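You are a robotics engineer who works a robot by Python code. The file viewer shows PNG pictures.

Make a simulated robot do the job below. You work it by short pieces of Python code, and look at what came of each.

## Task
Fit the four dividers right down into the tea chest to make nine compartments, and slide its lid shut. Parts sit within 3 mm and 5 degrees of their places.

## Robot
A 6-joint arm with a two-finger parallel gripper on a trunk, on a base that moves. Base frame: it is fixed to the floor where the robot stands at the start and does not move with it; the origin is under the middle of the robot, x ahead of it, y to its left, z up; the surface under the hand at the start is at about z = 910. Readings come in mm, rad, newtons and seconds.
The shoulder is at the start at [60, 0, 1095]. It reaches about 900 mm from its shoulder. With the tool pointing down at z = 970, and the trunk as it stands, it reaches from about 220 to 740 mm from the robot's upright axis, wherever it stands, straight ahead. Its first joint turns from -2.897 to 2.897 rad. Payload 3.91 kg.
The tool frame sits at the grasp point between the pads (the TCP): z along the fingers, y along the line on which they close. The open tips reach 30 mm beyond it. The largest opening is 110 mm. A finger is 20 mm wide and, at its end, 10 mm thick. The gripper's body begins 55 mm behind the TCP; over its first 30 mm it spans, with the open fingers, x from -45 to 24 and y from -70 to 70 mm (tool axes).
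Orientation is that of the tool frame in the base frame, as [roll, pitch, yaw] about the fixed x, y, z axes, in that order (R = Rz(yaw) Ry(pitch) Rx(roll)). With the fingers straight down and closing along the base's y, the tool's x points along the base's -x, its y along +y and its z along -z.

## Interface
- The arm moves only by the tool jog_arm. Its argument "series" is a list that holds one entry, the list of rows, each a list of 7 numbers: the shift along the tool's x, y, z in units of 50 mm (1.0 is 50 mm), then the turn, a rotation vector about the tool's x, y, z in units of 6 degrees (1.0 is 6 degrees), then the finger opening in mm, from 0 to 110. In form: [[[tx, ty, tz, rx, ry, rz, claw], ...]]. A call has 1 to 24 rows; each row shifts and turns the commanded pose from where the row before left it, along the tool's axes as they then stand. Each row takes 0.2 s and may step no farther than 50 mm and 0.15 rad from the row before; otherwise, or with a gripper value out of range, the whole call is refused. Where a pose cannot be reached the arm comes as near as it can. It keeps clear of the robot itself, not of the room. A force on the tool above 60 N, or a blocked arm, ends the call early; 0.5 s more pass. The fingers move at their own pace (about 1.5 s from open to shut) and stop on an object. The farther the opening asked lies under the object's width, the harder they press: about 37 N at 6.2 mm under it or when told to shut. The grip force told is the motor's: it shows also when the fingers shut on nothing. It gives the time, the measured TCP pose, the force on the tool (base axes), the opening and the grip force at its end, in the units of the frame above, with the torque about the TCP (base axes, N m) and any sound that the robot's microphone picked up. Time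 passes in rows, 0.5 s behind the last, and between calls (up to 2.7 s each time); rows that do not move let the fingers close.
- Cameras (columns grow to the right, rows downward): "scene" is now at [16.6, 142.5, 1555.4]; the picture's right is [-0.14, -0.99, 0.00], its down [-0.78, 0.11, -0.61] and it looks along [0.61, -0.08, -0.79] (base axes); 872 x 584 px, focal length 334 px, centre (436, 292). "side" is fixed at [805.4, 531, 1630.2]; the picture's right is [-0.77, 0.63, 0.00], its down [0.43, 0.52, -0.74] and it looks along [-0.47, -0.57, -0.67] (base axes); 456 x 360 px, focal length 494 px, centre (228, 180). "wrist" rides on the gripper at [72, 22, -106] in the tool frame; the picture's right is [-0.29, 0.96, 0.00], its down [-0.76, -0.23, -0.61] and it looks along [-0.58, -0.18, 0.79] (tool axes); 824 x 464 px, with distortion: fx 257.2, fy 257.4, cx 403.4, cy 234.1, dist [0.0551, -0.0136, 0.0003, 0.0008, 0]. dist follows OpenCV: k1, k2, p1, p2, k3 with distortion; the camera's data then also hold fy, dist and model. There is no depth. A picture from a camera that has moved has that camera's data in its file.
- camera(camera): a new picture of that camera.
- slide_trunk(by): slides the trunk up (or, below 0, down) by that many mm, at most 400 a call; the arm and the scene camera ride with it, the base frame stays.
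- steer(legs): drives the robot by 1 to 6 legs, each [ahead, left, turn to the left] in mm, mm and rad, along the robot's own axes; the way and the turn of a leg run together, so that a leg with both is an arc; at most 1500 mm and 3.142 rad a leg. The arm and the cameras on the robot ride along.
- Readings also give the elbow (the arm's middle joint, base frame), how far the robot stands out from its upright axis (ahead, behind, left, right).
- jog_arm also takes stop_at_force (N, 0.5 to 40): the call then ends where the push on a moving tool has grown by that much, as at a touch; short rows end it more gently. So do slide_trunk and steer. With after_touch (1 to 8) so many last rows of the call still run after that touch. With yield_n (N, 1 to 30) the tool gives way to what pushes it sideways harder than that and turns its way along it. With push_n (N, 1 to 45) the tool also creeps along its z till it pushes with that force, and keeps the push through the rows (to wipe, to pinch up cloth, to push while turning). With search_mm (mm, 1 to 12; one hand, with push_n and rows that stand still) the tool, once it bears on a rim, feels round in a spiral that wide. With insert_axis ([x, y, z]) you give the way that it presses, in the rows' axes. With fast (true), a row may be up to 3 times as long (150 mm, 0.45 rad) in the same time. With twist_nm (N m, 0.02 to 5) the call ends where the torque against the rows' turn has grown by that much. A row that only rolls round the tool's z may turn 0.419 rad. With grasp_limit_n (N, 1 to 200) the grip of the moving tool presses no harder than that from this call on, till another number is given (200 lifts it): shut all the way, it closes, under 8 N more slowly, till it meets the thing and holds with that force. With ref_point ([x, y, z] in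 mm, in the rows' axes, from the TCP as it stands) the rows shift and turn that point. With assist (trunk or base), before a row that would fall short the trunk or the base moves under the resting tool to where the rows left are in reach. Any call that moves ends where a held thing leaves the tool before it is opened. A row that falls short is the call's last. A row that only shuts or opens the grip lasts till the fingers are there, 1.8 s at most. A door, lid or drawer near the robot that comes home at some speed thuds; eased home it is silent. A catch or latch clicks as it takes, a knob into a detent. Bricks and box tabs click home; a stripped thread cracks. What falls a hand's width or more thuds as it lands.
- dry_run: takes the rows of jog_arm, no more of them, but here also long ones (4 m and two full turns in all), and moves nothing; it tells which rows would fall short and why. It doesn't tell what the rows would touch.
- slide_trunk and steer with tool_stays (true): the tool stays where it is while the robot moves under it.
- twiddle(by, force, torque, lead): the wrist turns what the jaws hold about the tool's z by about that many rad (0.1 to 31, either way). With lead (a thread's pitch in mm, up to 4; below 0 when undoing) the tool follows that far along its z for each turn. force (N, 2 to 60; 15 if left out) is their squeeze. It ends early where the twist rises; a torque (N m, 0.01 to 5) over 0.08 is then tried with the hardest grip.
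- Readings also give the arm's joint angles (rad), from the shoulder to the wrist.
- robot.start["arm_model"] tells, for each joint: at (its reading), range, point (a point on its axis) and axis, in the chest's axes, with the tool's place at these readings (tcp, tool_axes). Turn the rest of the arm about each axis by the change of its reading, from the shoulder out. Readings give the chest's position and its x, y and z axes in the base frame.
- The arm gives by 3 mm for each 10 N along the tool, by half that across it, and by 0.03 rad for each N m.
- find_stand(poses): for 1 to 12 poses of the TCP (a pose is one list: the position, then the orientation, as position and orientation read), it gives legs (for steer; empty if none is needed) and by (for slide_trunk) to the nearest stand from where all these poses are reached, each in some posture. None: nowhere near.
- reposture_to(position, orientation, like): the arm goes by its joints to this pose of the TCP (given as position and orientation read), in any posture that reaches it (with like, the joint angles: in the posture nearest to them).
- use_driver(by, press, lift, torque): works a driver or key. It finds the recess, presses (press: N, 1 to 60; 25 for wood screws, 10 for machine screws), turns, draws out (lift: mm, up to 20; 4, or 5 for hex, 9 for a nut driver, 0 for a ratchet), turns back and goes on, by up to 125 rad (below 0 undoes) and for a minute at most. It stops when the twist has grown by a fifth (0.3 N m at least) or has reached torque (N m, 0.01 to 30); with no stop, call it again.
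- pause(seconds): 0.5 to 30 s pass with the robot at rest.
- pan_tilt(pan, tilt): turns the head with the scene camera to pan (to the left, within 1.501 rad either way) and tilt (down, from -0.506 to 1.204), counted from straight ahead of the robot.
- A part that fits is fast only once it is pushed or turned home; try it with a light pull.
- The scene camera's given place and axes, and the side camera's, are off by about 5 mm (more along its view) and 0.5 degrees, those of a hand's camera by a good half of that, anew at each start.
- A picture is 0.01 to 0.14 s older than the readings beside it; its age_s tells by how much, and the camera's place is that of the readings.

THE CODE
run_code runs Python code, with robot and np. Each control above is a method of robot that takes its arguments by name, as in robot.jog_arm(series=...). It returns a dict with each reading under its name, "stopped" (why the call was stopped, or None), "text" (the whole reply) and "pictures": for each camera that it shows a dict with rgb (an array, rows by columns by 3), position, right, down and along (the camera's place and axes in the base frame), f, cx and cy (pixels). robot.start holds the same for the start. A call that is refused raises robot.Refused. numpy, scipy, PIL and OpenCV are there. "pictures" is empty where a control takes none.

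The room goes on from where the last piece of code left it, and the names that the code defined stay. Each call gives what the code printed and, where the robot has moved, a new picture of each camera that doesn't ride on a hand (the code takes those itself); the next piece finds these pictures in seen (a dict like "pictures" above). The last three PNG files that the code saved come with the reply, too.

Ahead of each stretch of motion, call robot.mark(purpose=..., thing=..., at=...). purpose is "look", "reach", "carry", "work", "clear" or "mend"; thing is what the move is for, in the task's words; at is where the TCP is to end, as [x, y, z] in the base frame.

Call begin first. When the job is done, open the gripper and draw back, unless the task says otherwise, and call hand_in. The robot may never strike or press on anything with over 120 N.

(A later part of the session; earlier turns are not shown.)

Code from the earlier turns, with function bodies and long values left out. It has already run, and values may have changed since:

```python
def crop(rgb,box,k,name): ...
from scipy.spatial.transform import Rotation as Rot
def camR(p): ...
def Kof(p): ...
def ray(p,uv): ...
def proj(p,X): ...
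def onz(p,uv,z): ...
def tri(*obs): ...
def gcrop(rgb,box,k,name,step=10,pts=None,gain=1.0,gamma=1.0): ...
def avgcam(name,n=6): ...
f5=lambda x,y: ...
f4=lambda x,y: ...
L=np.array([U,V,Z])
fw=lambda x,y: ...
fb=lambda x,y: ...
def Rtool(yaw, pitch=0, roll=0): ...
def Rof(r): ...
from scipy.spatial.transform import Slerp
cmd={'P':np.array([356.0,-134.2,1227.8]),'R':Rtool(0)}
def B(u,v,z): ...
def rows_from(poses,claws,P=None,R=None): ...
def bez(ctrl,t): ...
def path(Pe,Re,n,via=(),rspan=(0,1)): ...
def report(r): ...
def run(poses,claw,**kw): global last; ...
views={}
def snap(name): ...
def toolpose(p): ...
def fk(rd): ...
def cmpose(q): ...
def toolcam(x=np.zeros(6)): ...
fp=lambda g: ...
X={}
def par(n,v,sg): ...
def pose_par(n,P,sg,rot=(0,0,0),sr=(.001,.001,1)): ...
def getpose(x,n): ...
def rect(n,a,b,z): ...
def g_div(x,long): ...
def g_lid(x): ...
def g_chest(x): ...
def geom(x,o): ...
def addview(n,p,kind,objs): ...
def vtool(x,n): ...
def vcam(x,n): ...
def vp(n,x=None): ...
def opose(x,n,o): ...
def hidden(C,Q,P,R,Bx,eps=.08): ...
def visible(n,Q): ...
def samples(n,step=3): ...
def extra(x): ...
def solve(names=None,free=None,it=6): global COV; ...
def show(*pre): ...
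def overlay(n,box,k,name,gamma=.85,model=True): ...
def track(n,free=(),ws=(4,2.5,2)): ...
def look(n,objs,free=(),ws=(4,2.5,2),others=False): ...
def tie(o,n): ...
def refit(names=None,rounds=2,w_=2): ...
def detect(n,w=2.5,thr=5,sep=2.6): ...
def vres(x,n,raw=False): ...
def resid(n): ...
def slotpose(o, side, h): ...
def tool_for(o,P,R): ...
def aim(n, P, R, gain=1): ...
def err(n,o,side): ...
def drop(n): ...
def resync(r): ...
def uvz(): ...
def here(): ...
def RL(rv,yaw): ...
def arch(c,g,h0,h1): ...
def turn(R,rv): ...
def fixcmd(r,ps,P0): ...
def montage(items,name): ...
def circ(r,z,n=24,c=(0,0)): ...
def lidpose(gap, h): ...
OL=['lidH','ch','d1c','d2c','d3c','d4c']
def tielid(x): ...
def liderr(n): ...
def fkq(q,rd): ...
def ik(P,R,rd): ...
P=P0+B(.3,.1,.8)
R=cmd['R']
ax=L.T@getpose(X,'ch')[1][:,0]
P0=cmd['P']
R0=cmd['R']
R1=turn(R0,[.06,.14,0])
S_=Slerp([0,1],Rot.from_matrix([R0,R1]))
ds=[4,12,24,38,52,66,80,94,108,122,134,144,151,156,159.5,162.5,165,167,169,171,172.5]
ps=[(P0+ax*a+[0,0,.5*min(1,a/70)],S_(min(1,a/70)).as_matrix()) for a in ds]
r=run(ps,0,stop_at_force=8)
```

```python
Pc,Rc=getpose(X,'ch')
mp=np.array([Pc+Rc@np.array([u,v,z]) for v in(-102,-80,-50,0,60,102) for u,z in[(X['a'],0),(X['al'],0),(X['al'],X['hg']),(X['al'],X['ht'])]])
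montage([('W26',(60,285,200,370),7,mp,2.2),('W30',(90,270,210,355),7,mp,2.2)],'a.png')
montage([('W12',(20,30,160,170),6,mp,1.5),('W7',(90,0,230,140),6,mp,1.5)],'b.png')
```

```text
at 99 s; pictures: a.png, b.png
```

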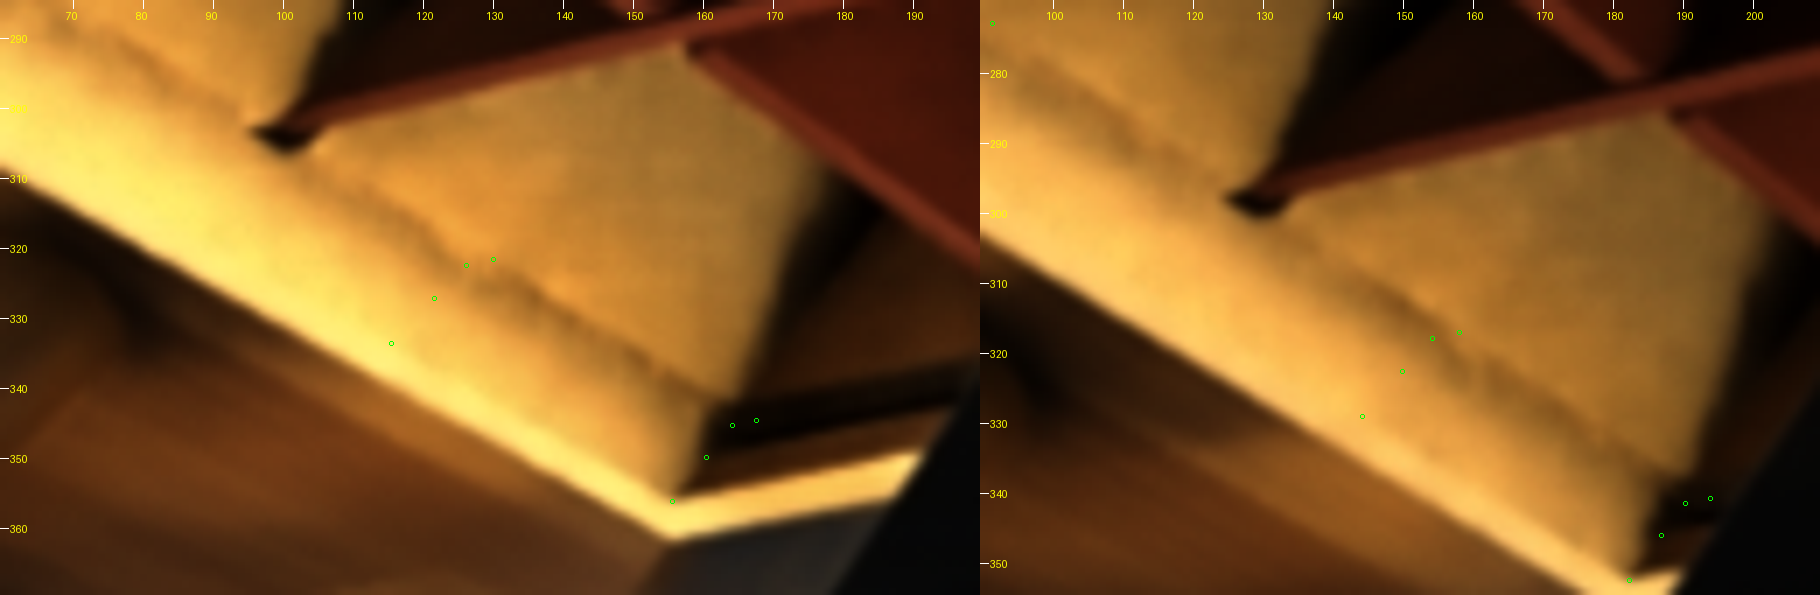

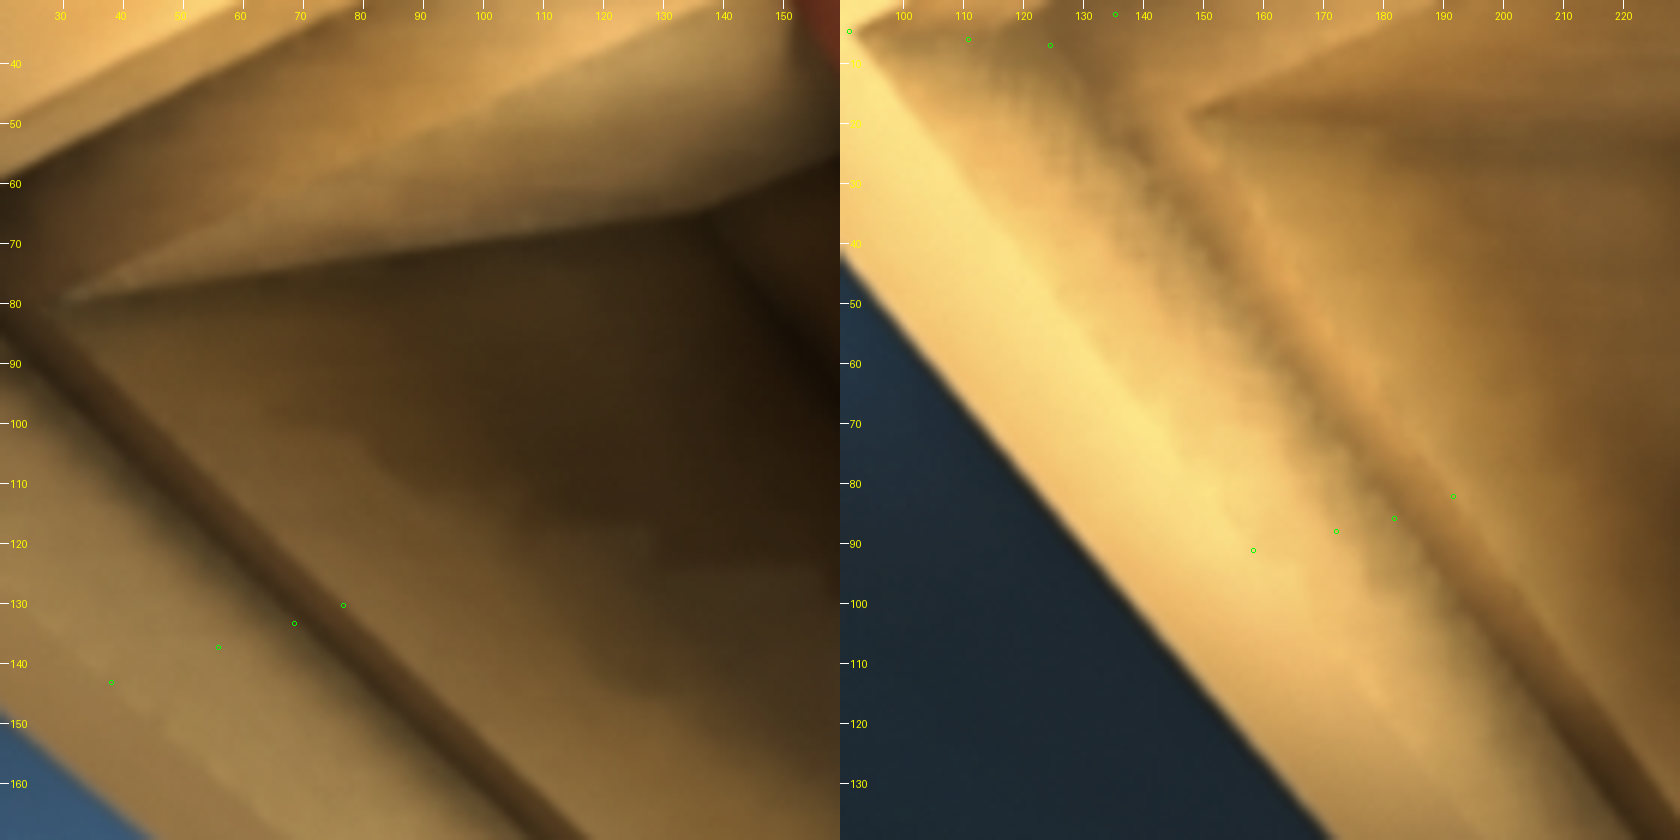

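```python
c=uvz();g=np.array([400,330,1160.])
robot.mark(purpose='clear',thing='lid',at=B(*g).tolist())
r=run([(cmd['P']+B(-.4,0,-1),cmd['R'])]*2,50)
assert r['finger_gap']>40
r=run(path(B(*g),cmd['R'],11,via=[B(c[0],c[1],1090),B(c[0],c[1],1130)]),50)
Pl,Rl=lidpose(-183,3.6)
pose_par('lidc',Pl,(3,1,.3),rot=(0,0,X['ch.c']),sr=(.001,.001,.3))
look('W32',['lidc','ch'],['lidc']);Pc,Rc=getpose(X,'ch');print(Rc.T@(getpose(X,'lidc')[0]-Pc));resid('W32');cmpose(views['W32'])
kp=np.array(circ(7,0)+circ(11,12)+circ(11,23.5))
montage([('W32',(200,70,520,300),4,kp,1.3)],'a.png')
S9=avgcam('scene',2);D9=avgcam('side',2)
gcrop(S9['rgb'],(240,110,440,340),5,'b.png');gcrop(D9['rgb'],(150,250,340,360),7,'c.png')
```

```text
t 100.6 stopped None | uvz [ 444.12  421.71 1016.9 ] cmd [ 444.57  422.65 1015.12] | rot err(deg,uvz) [ 0.24 -0.28  0.05] | F [0.01 0.32 0.1 ] T [-0.03  0.01 -0.01] gap 50.4 0.1
t 103.4 stopped None | uvz [ 398.41  328.79 1161.6 ] cmd [ 400.  330. 1160.] | rot err(deg,uvz) [ 0.24 -0.28  0.05] | F [ 0.15 -0.48 -0.3 ] T [ 0.03  0.02 -0.04] gap 50.4 0.0
W32 cost 21 tool [ 397.4   328.35 1161.66] -cmd [-2.6  -1.65  1.66] [ 0.18 -0.21  0.05]
[-2.5   0.01  3.61]
W32 lidc:tB n5 0.01; ch:outB n19 -0.08; ch:outR n50 0.03; ch:lipB n17 0.06; ch:baseR n34 0.03; ch:lipR n49 -0.13; ch:lipFR n1 0.03; ch:cor-1-1 n2 -0.40; ch:cor1-1 n4 -0.08; ch:lipL n31 -0.21; ch:lipuL n24 0.31
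cam [ 398.66  328.75 1160.89] -cmd [-1.34 -1.25  0.89] [ 0.11 -0.18  0.02] fk [-2.06 -1.03  1.55] [ 0.18 -0.26  0.01] read [-1.59 -1.21  1.6 ] [ 0.24 -0.28  0.05]
at 103 s; pictures: scene, side, a.png, b.png, c.png
```

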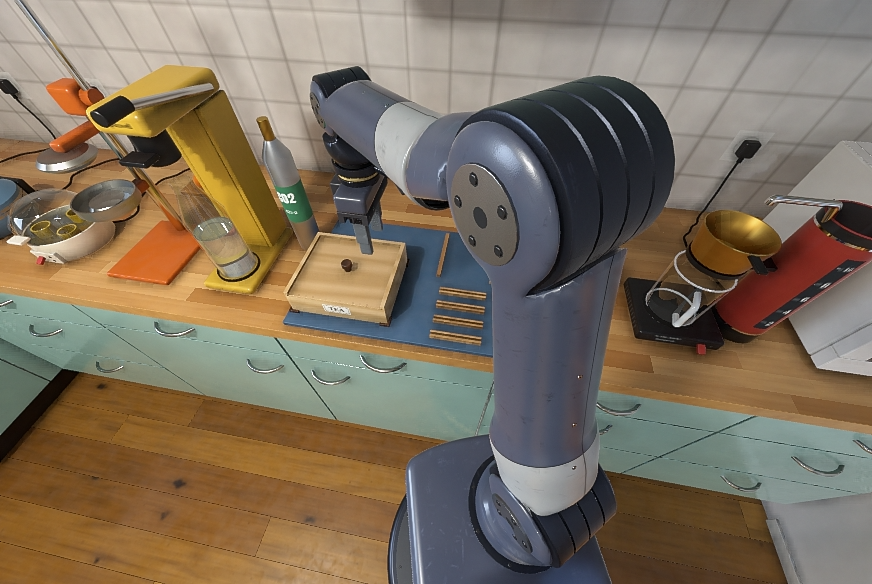

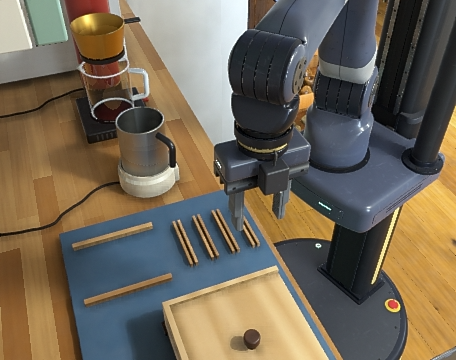

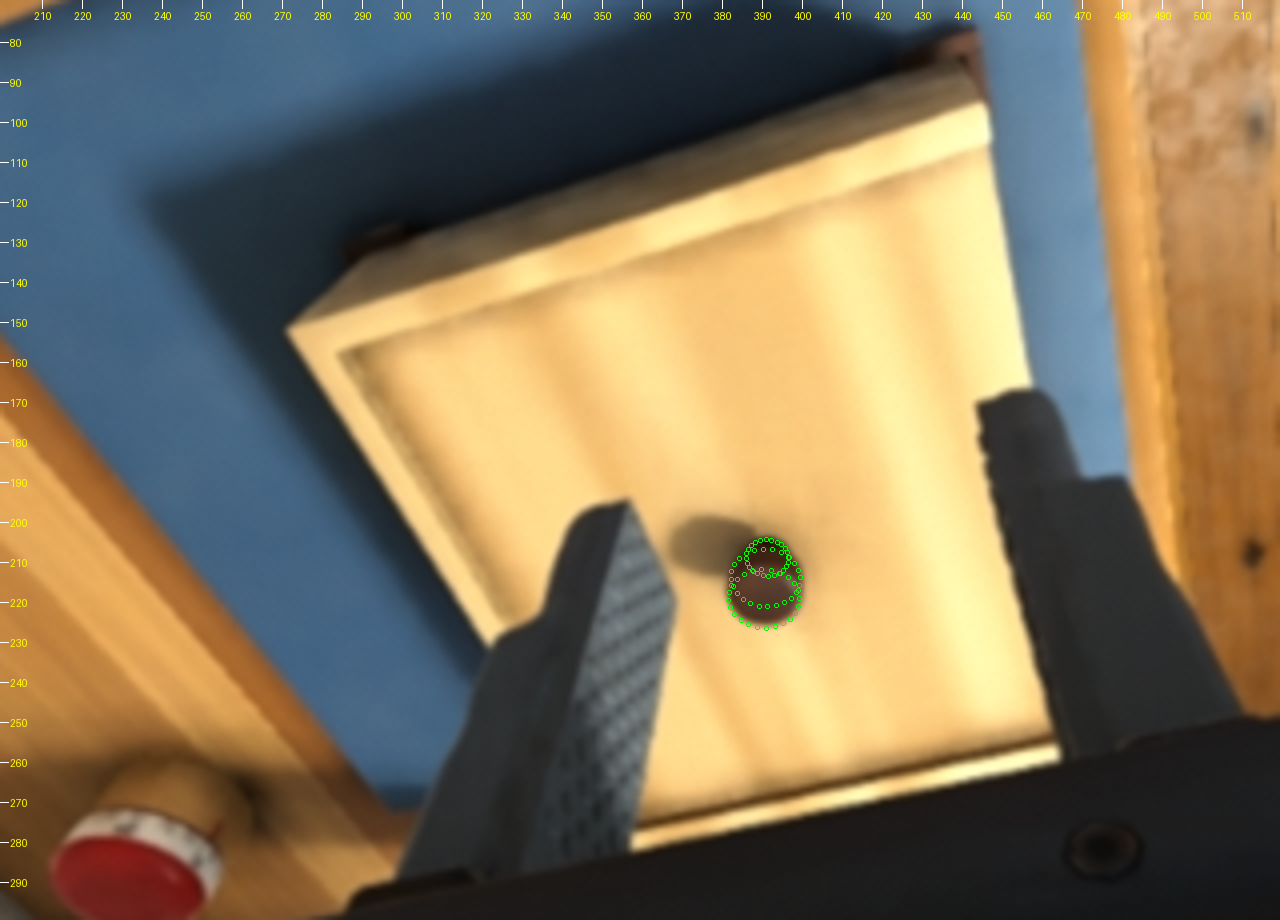

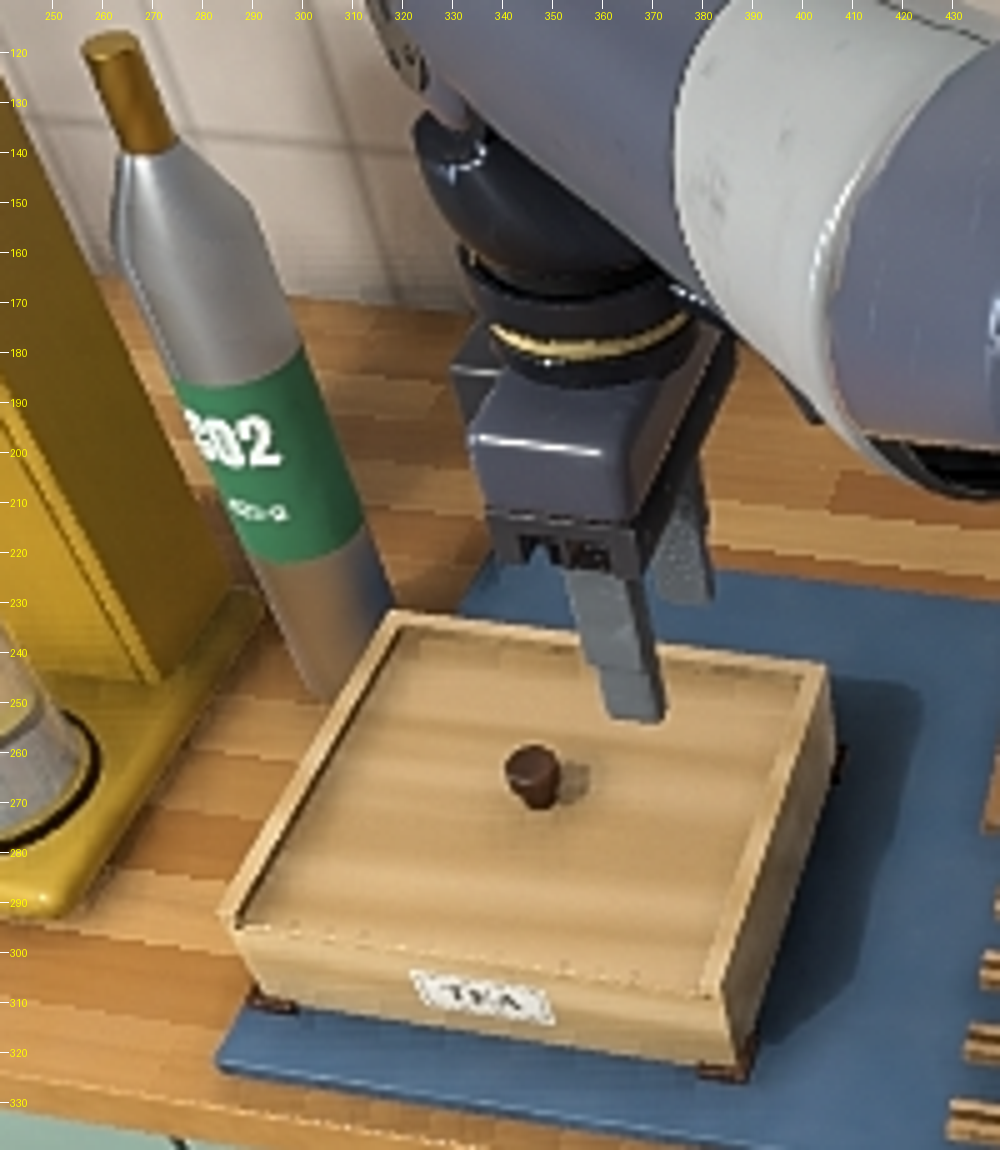

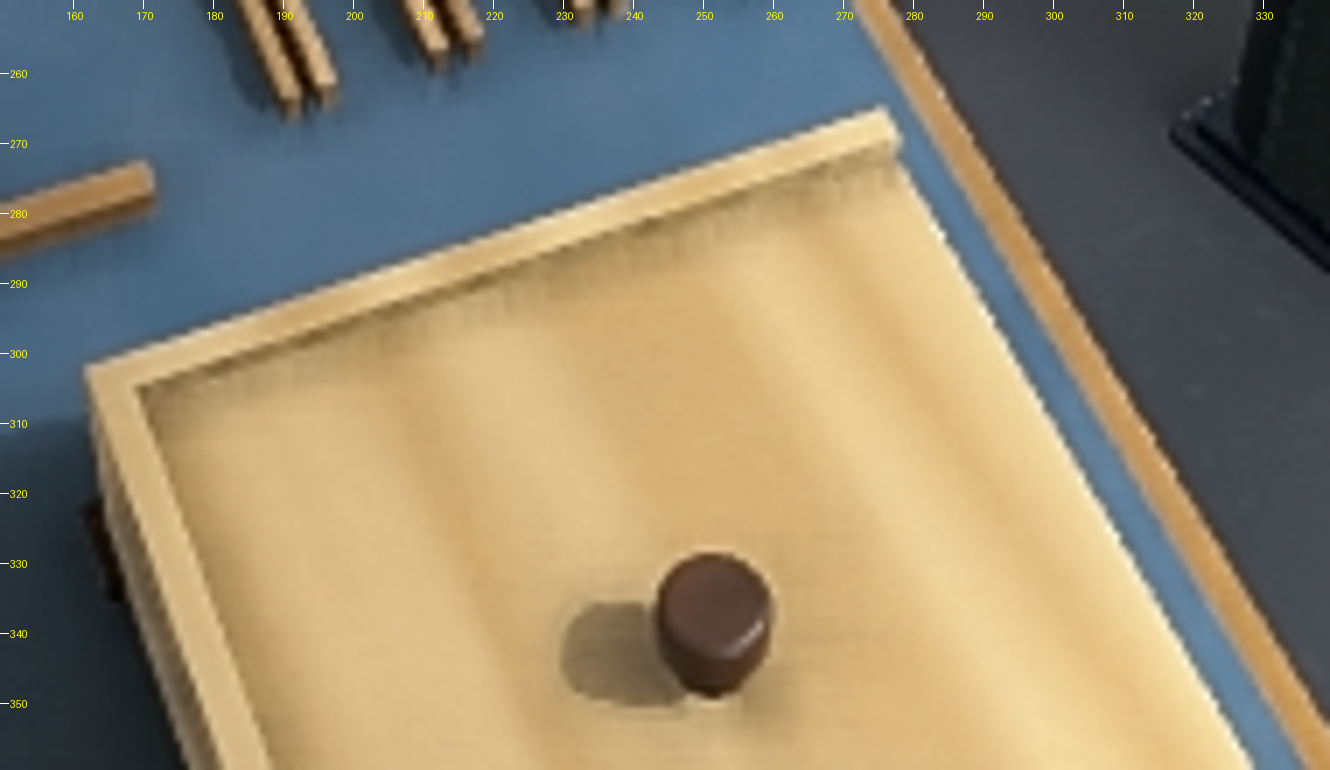

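Request:
hand_in()

```text
Handed in.
```

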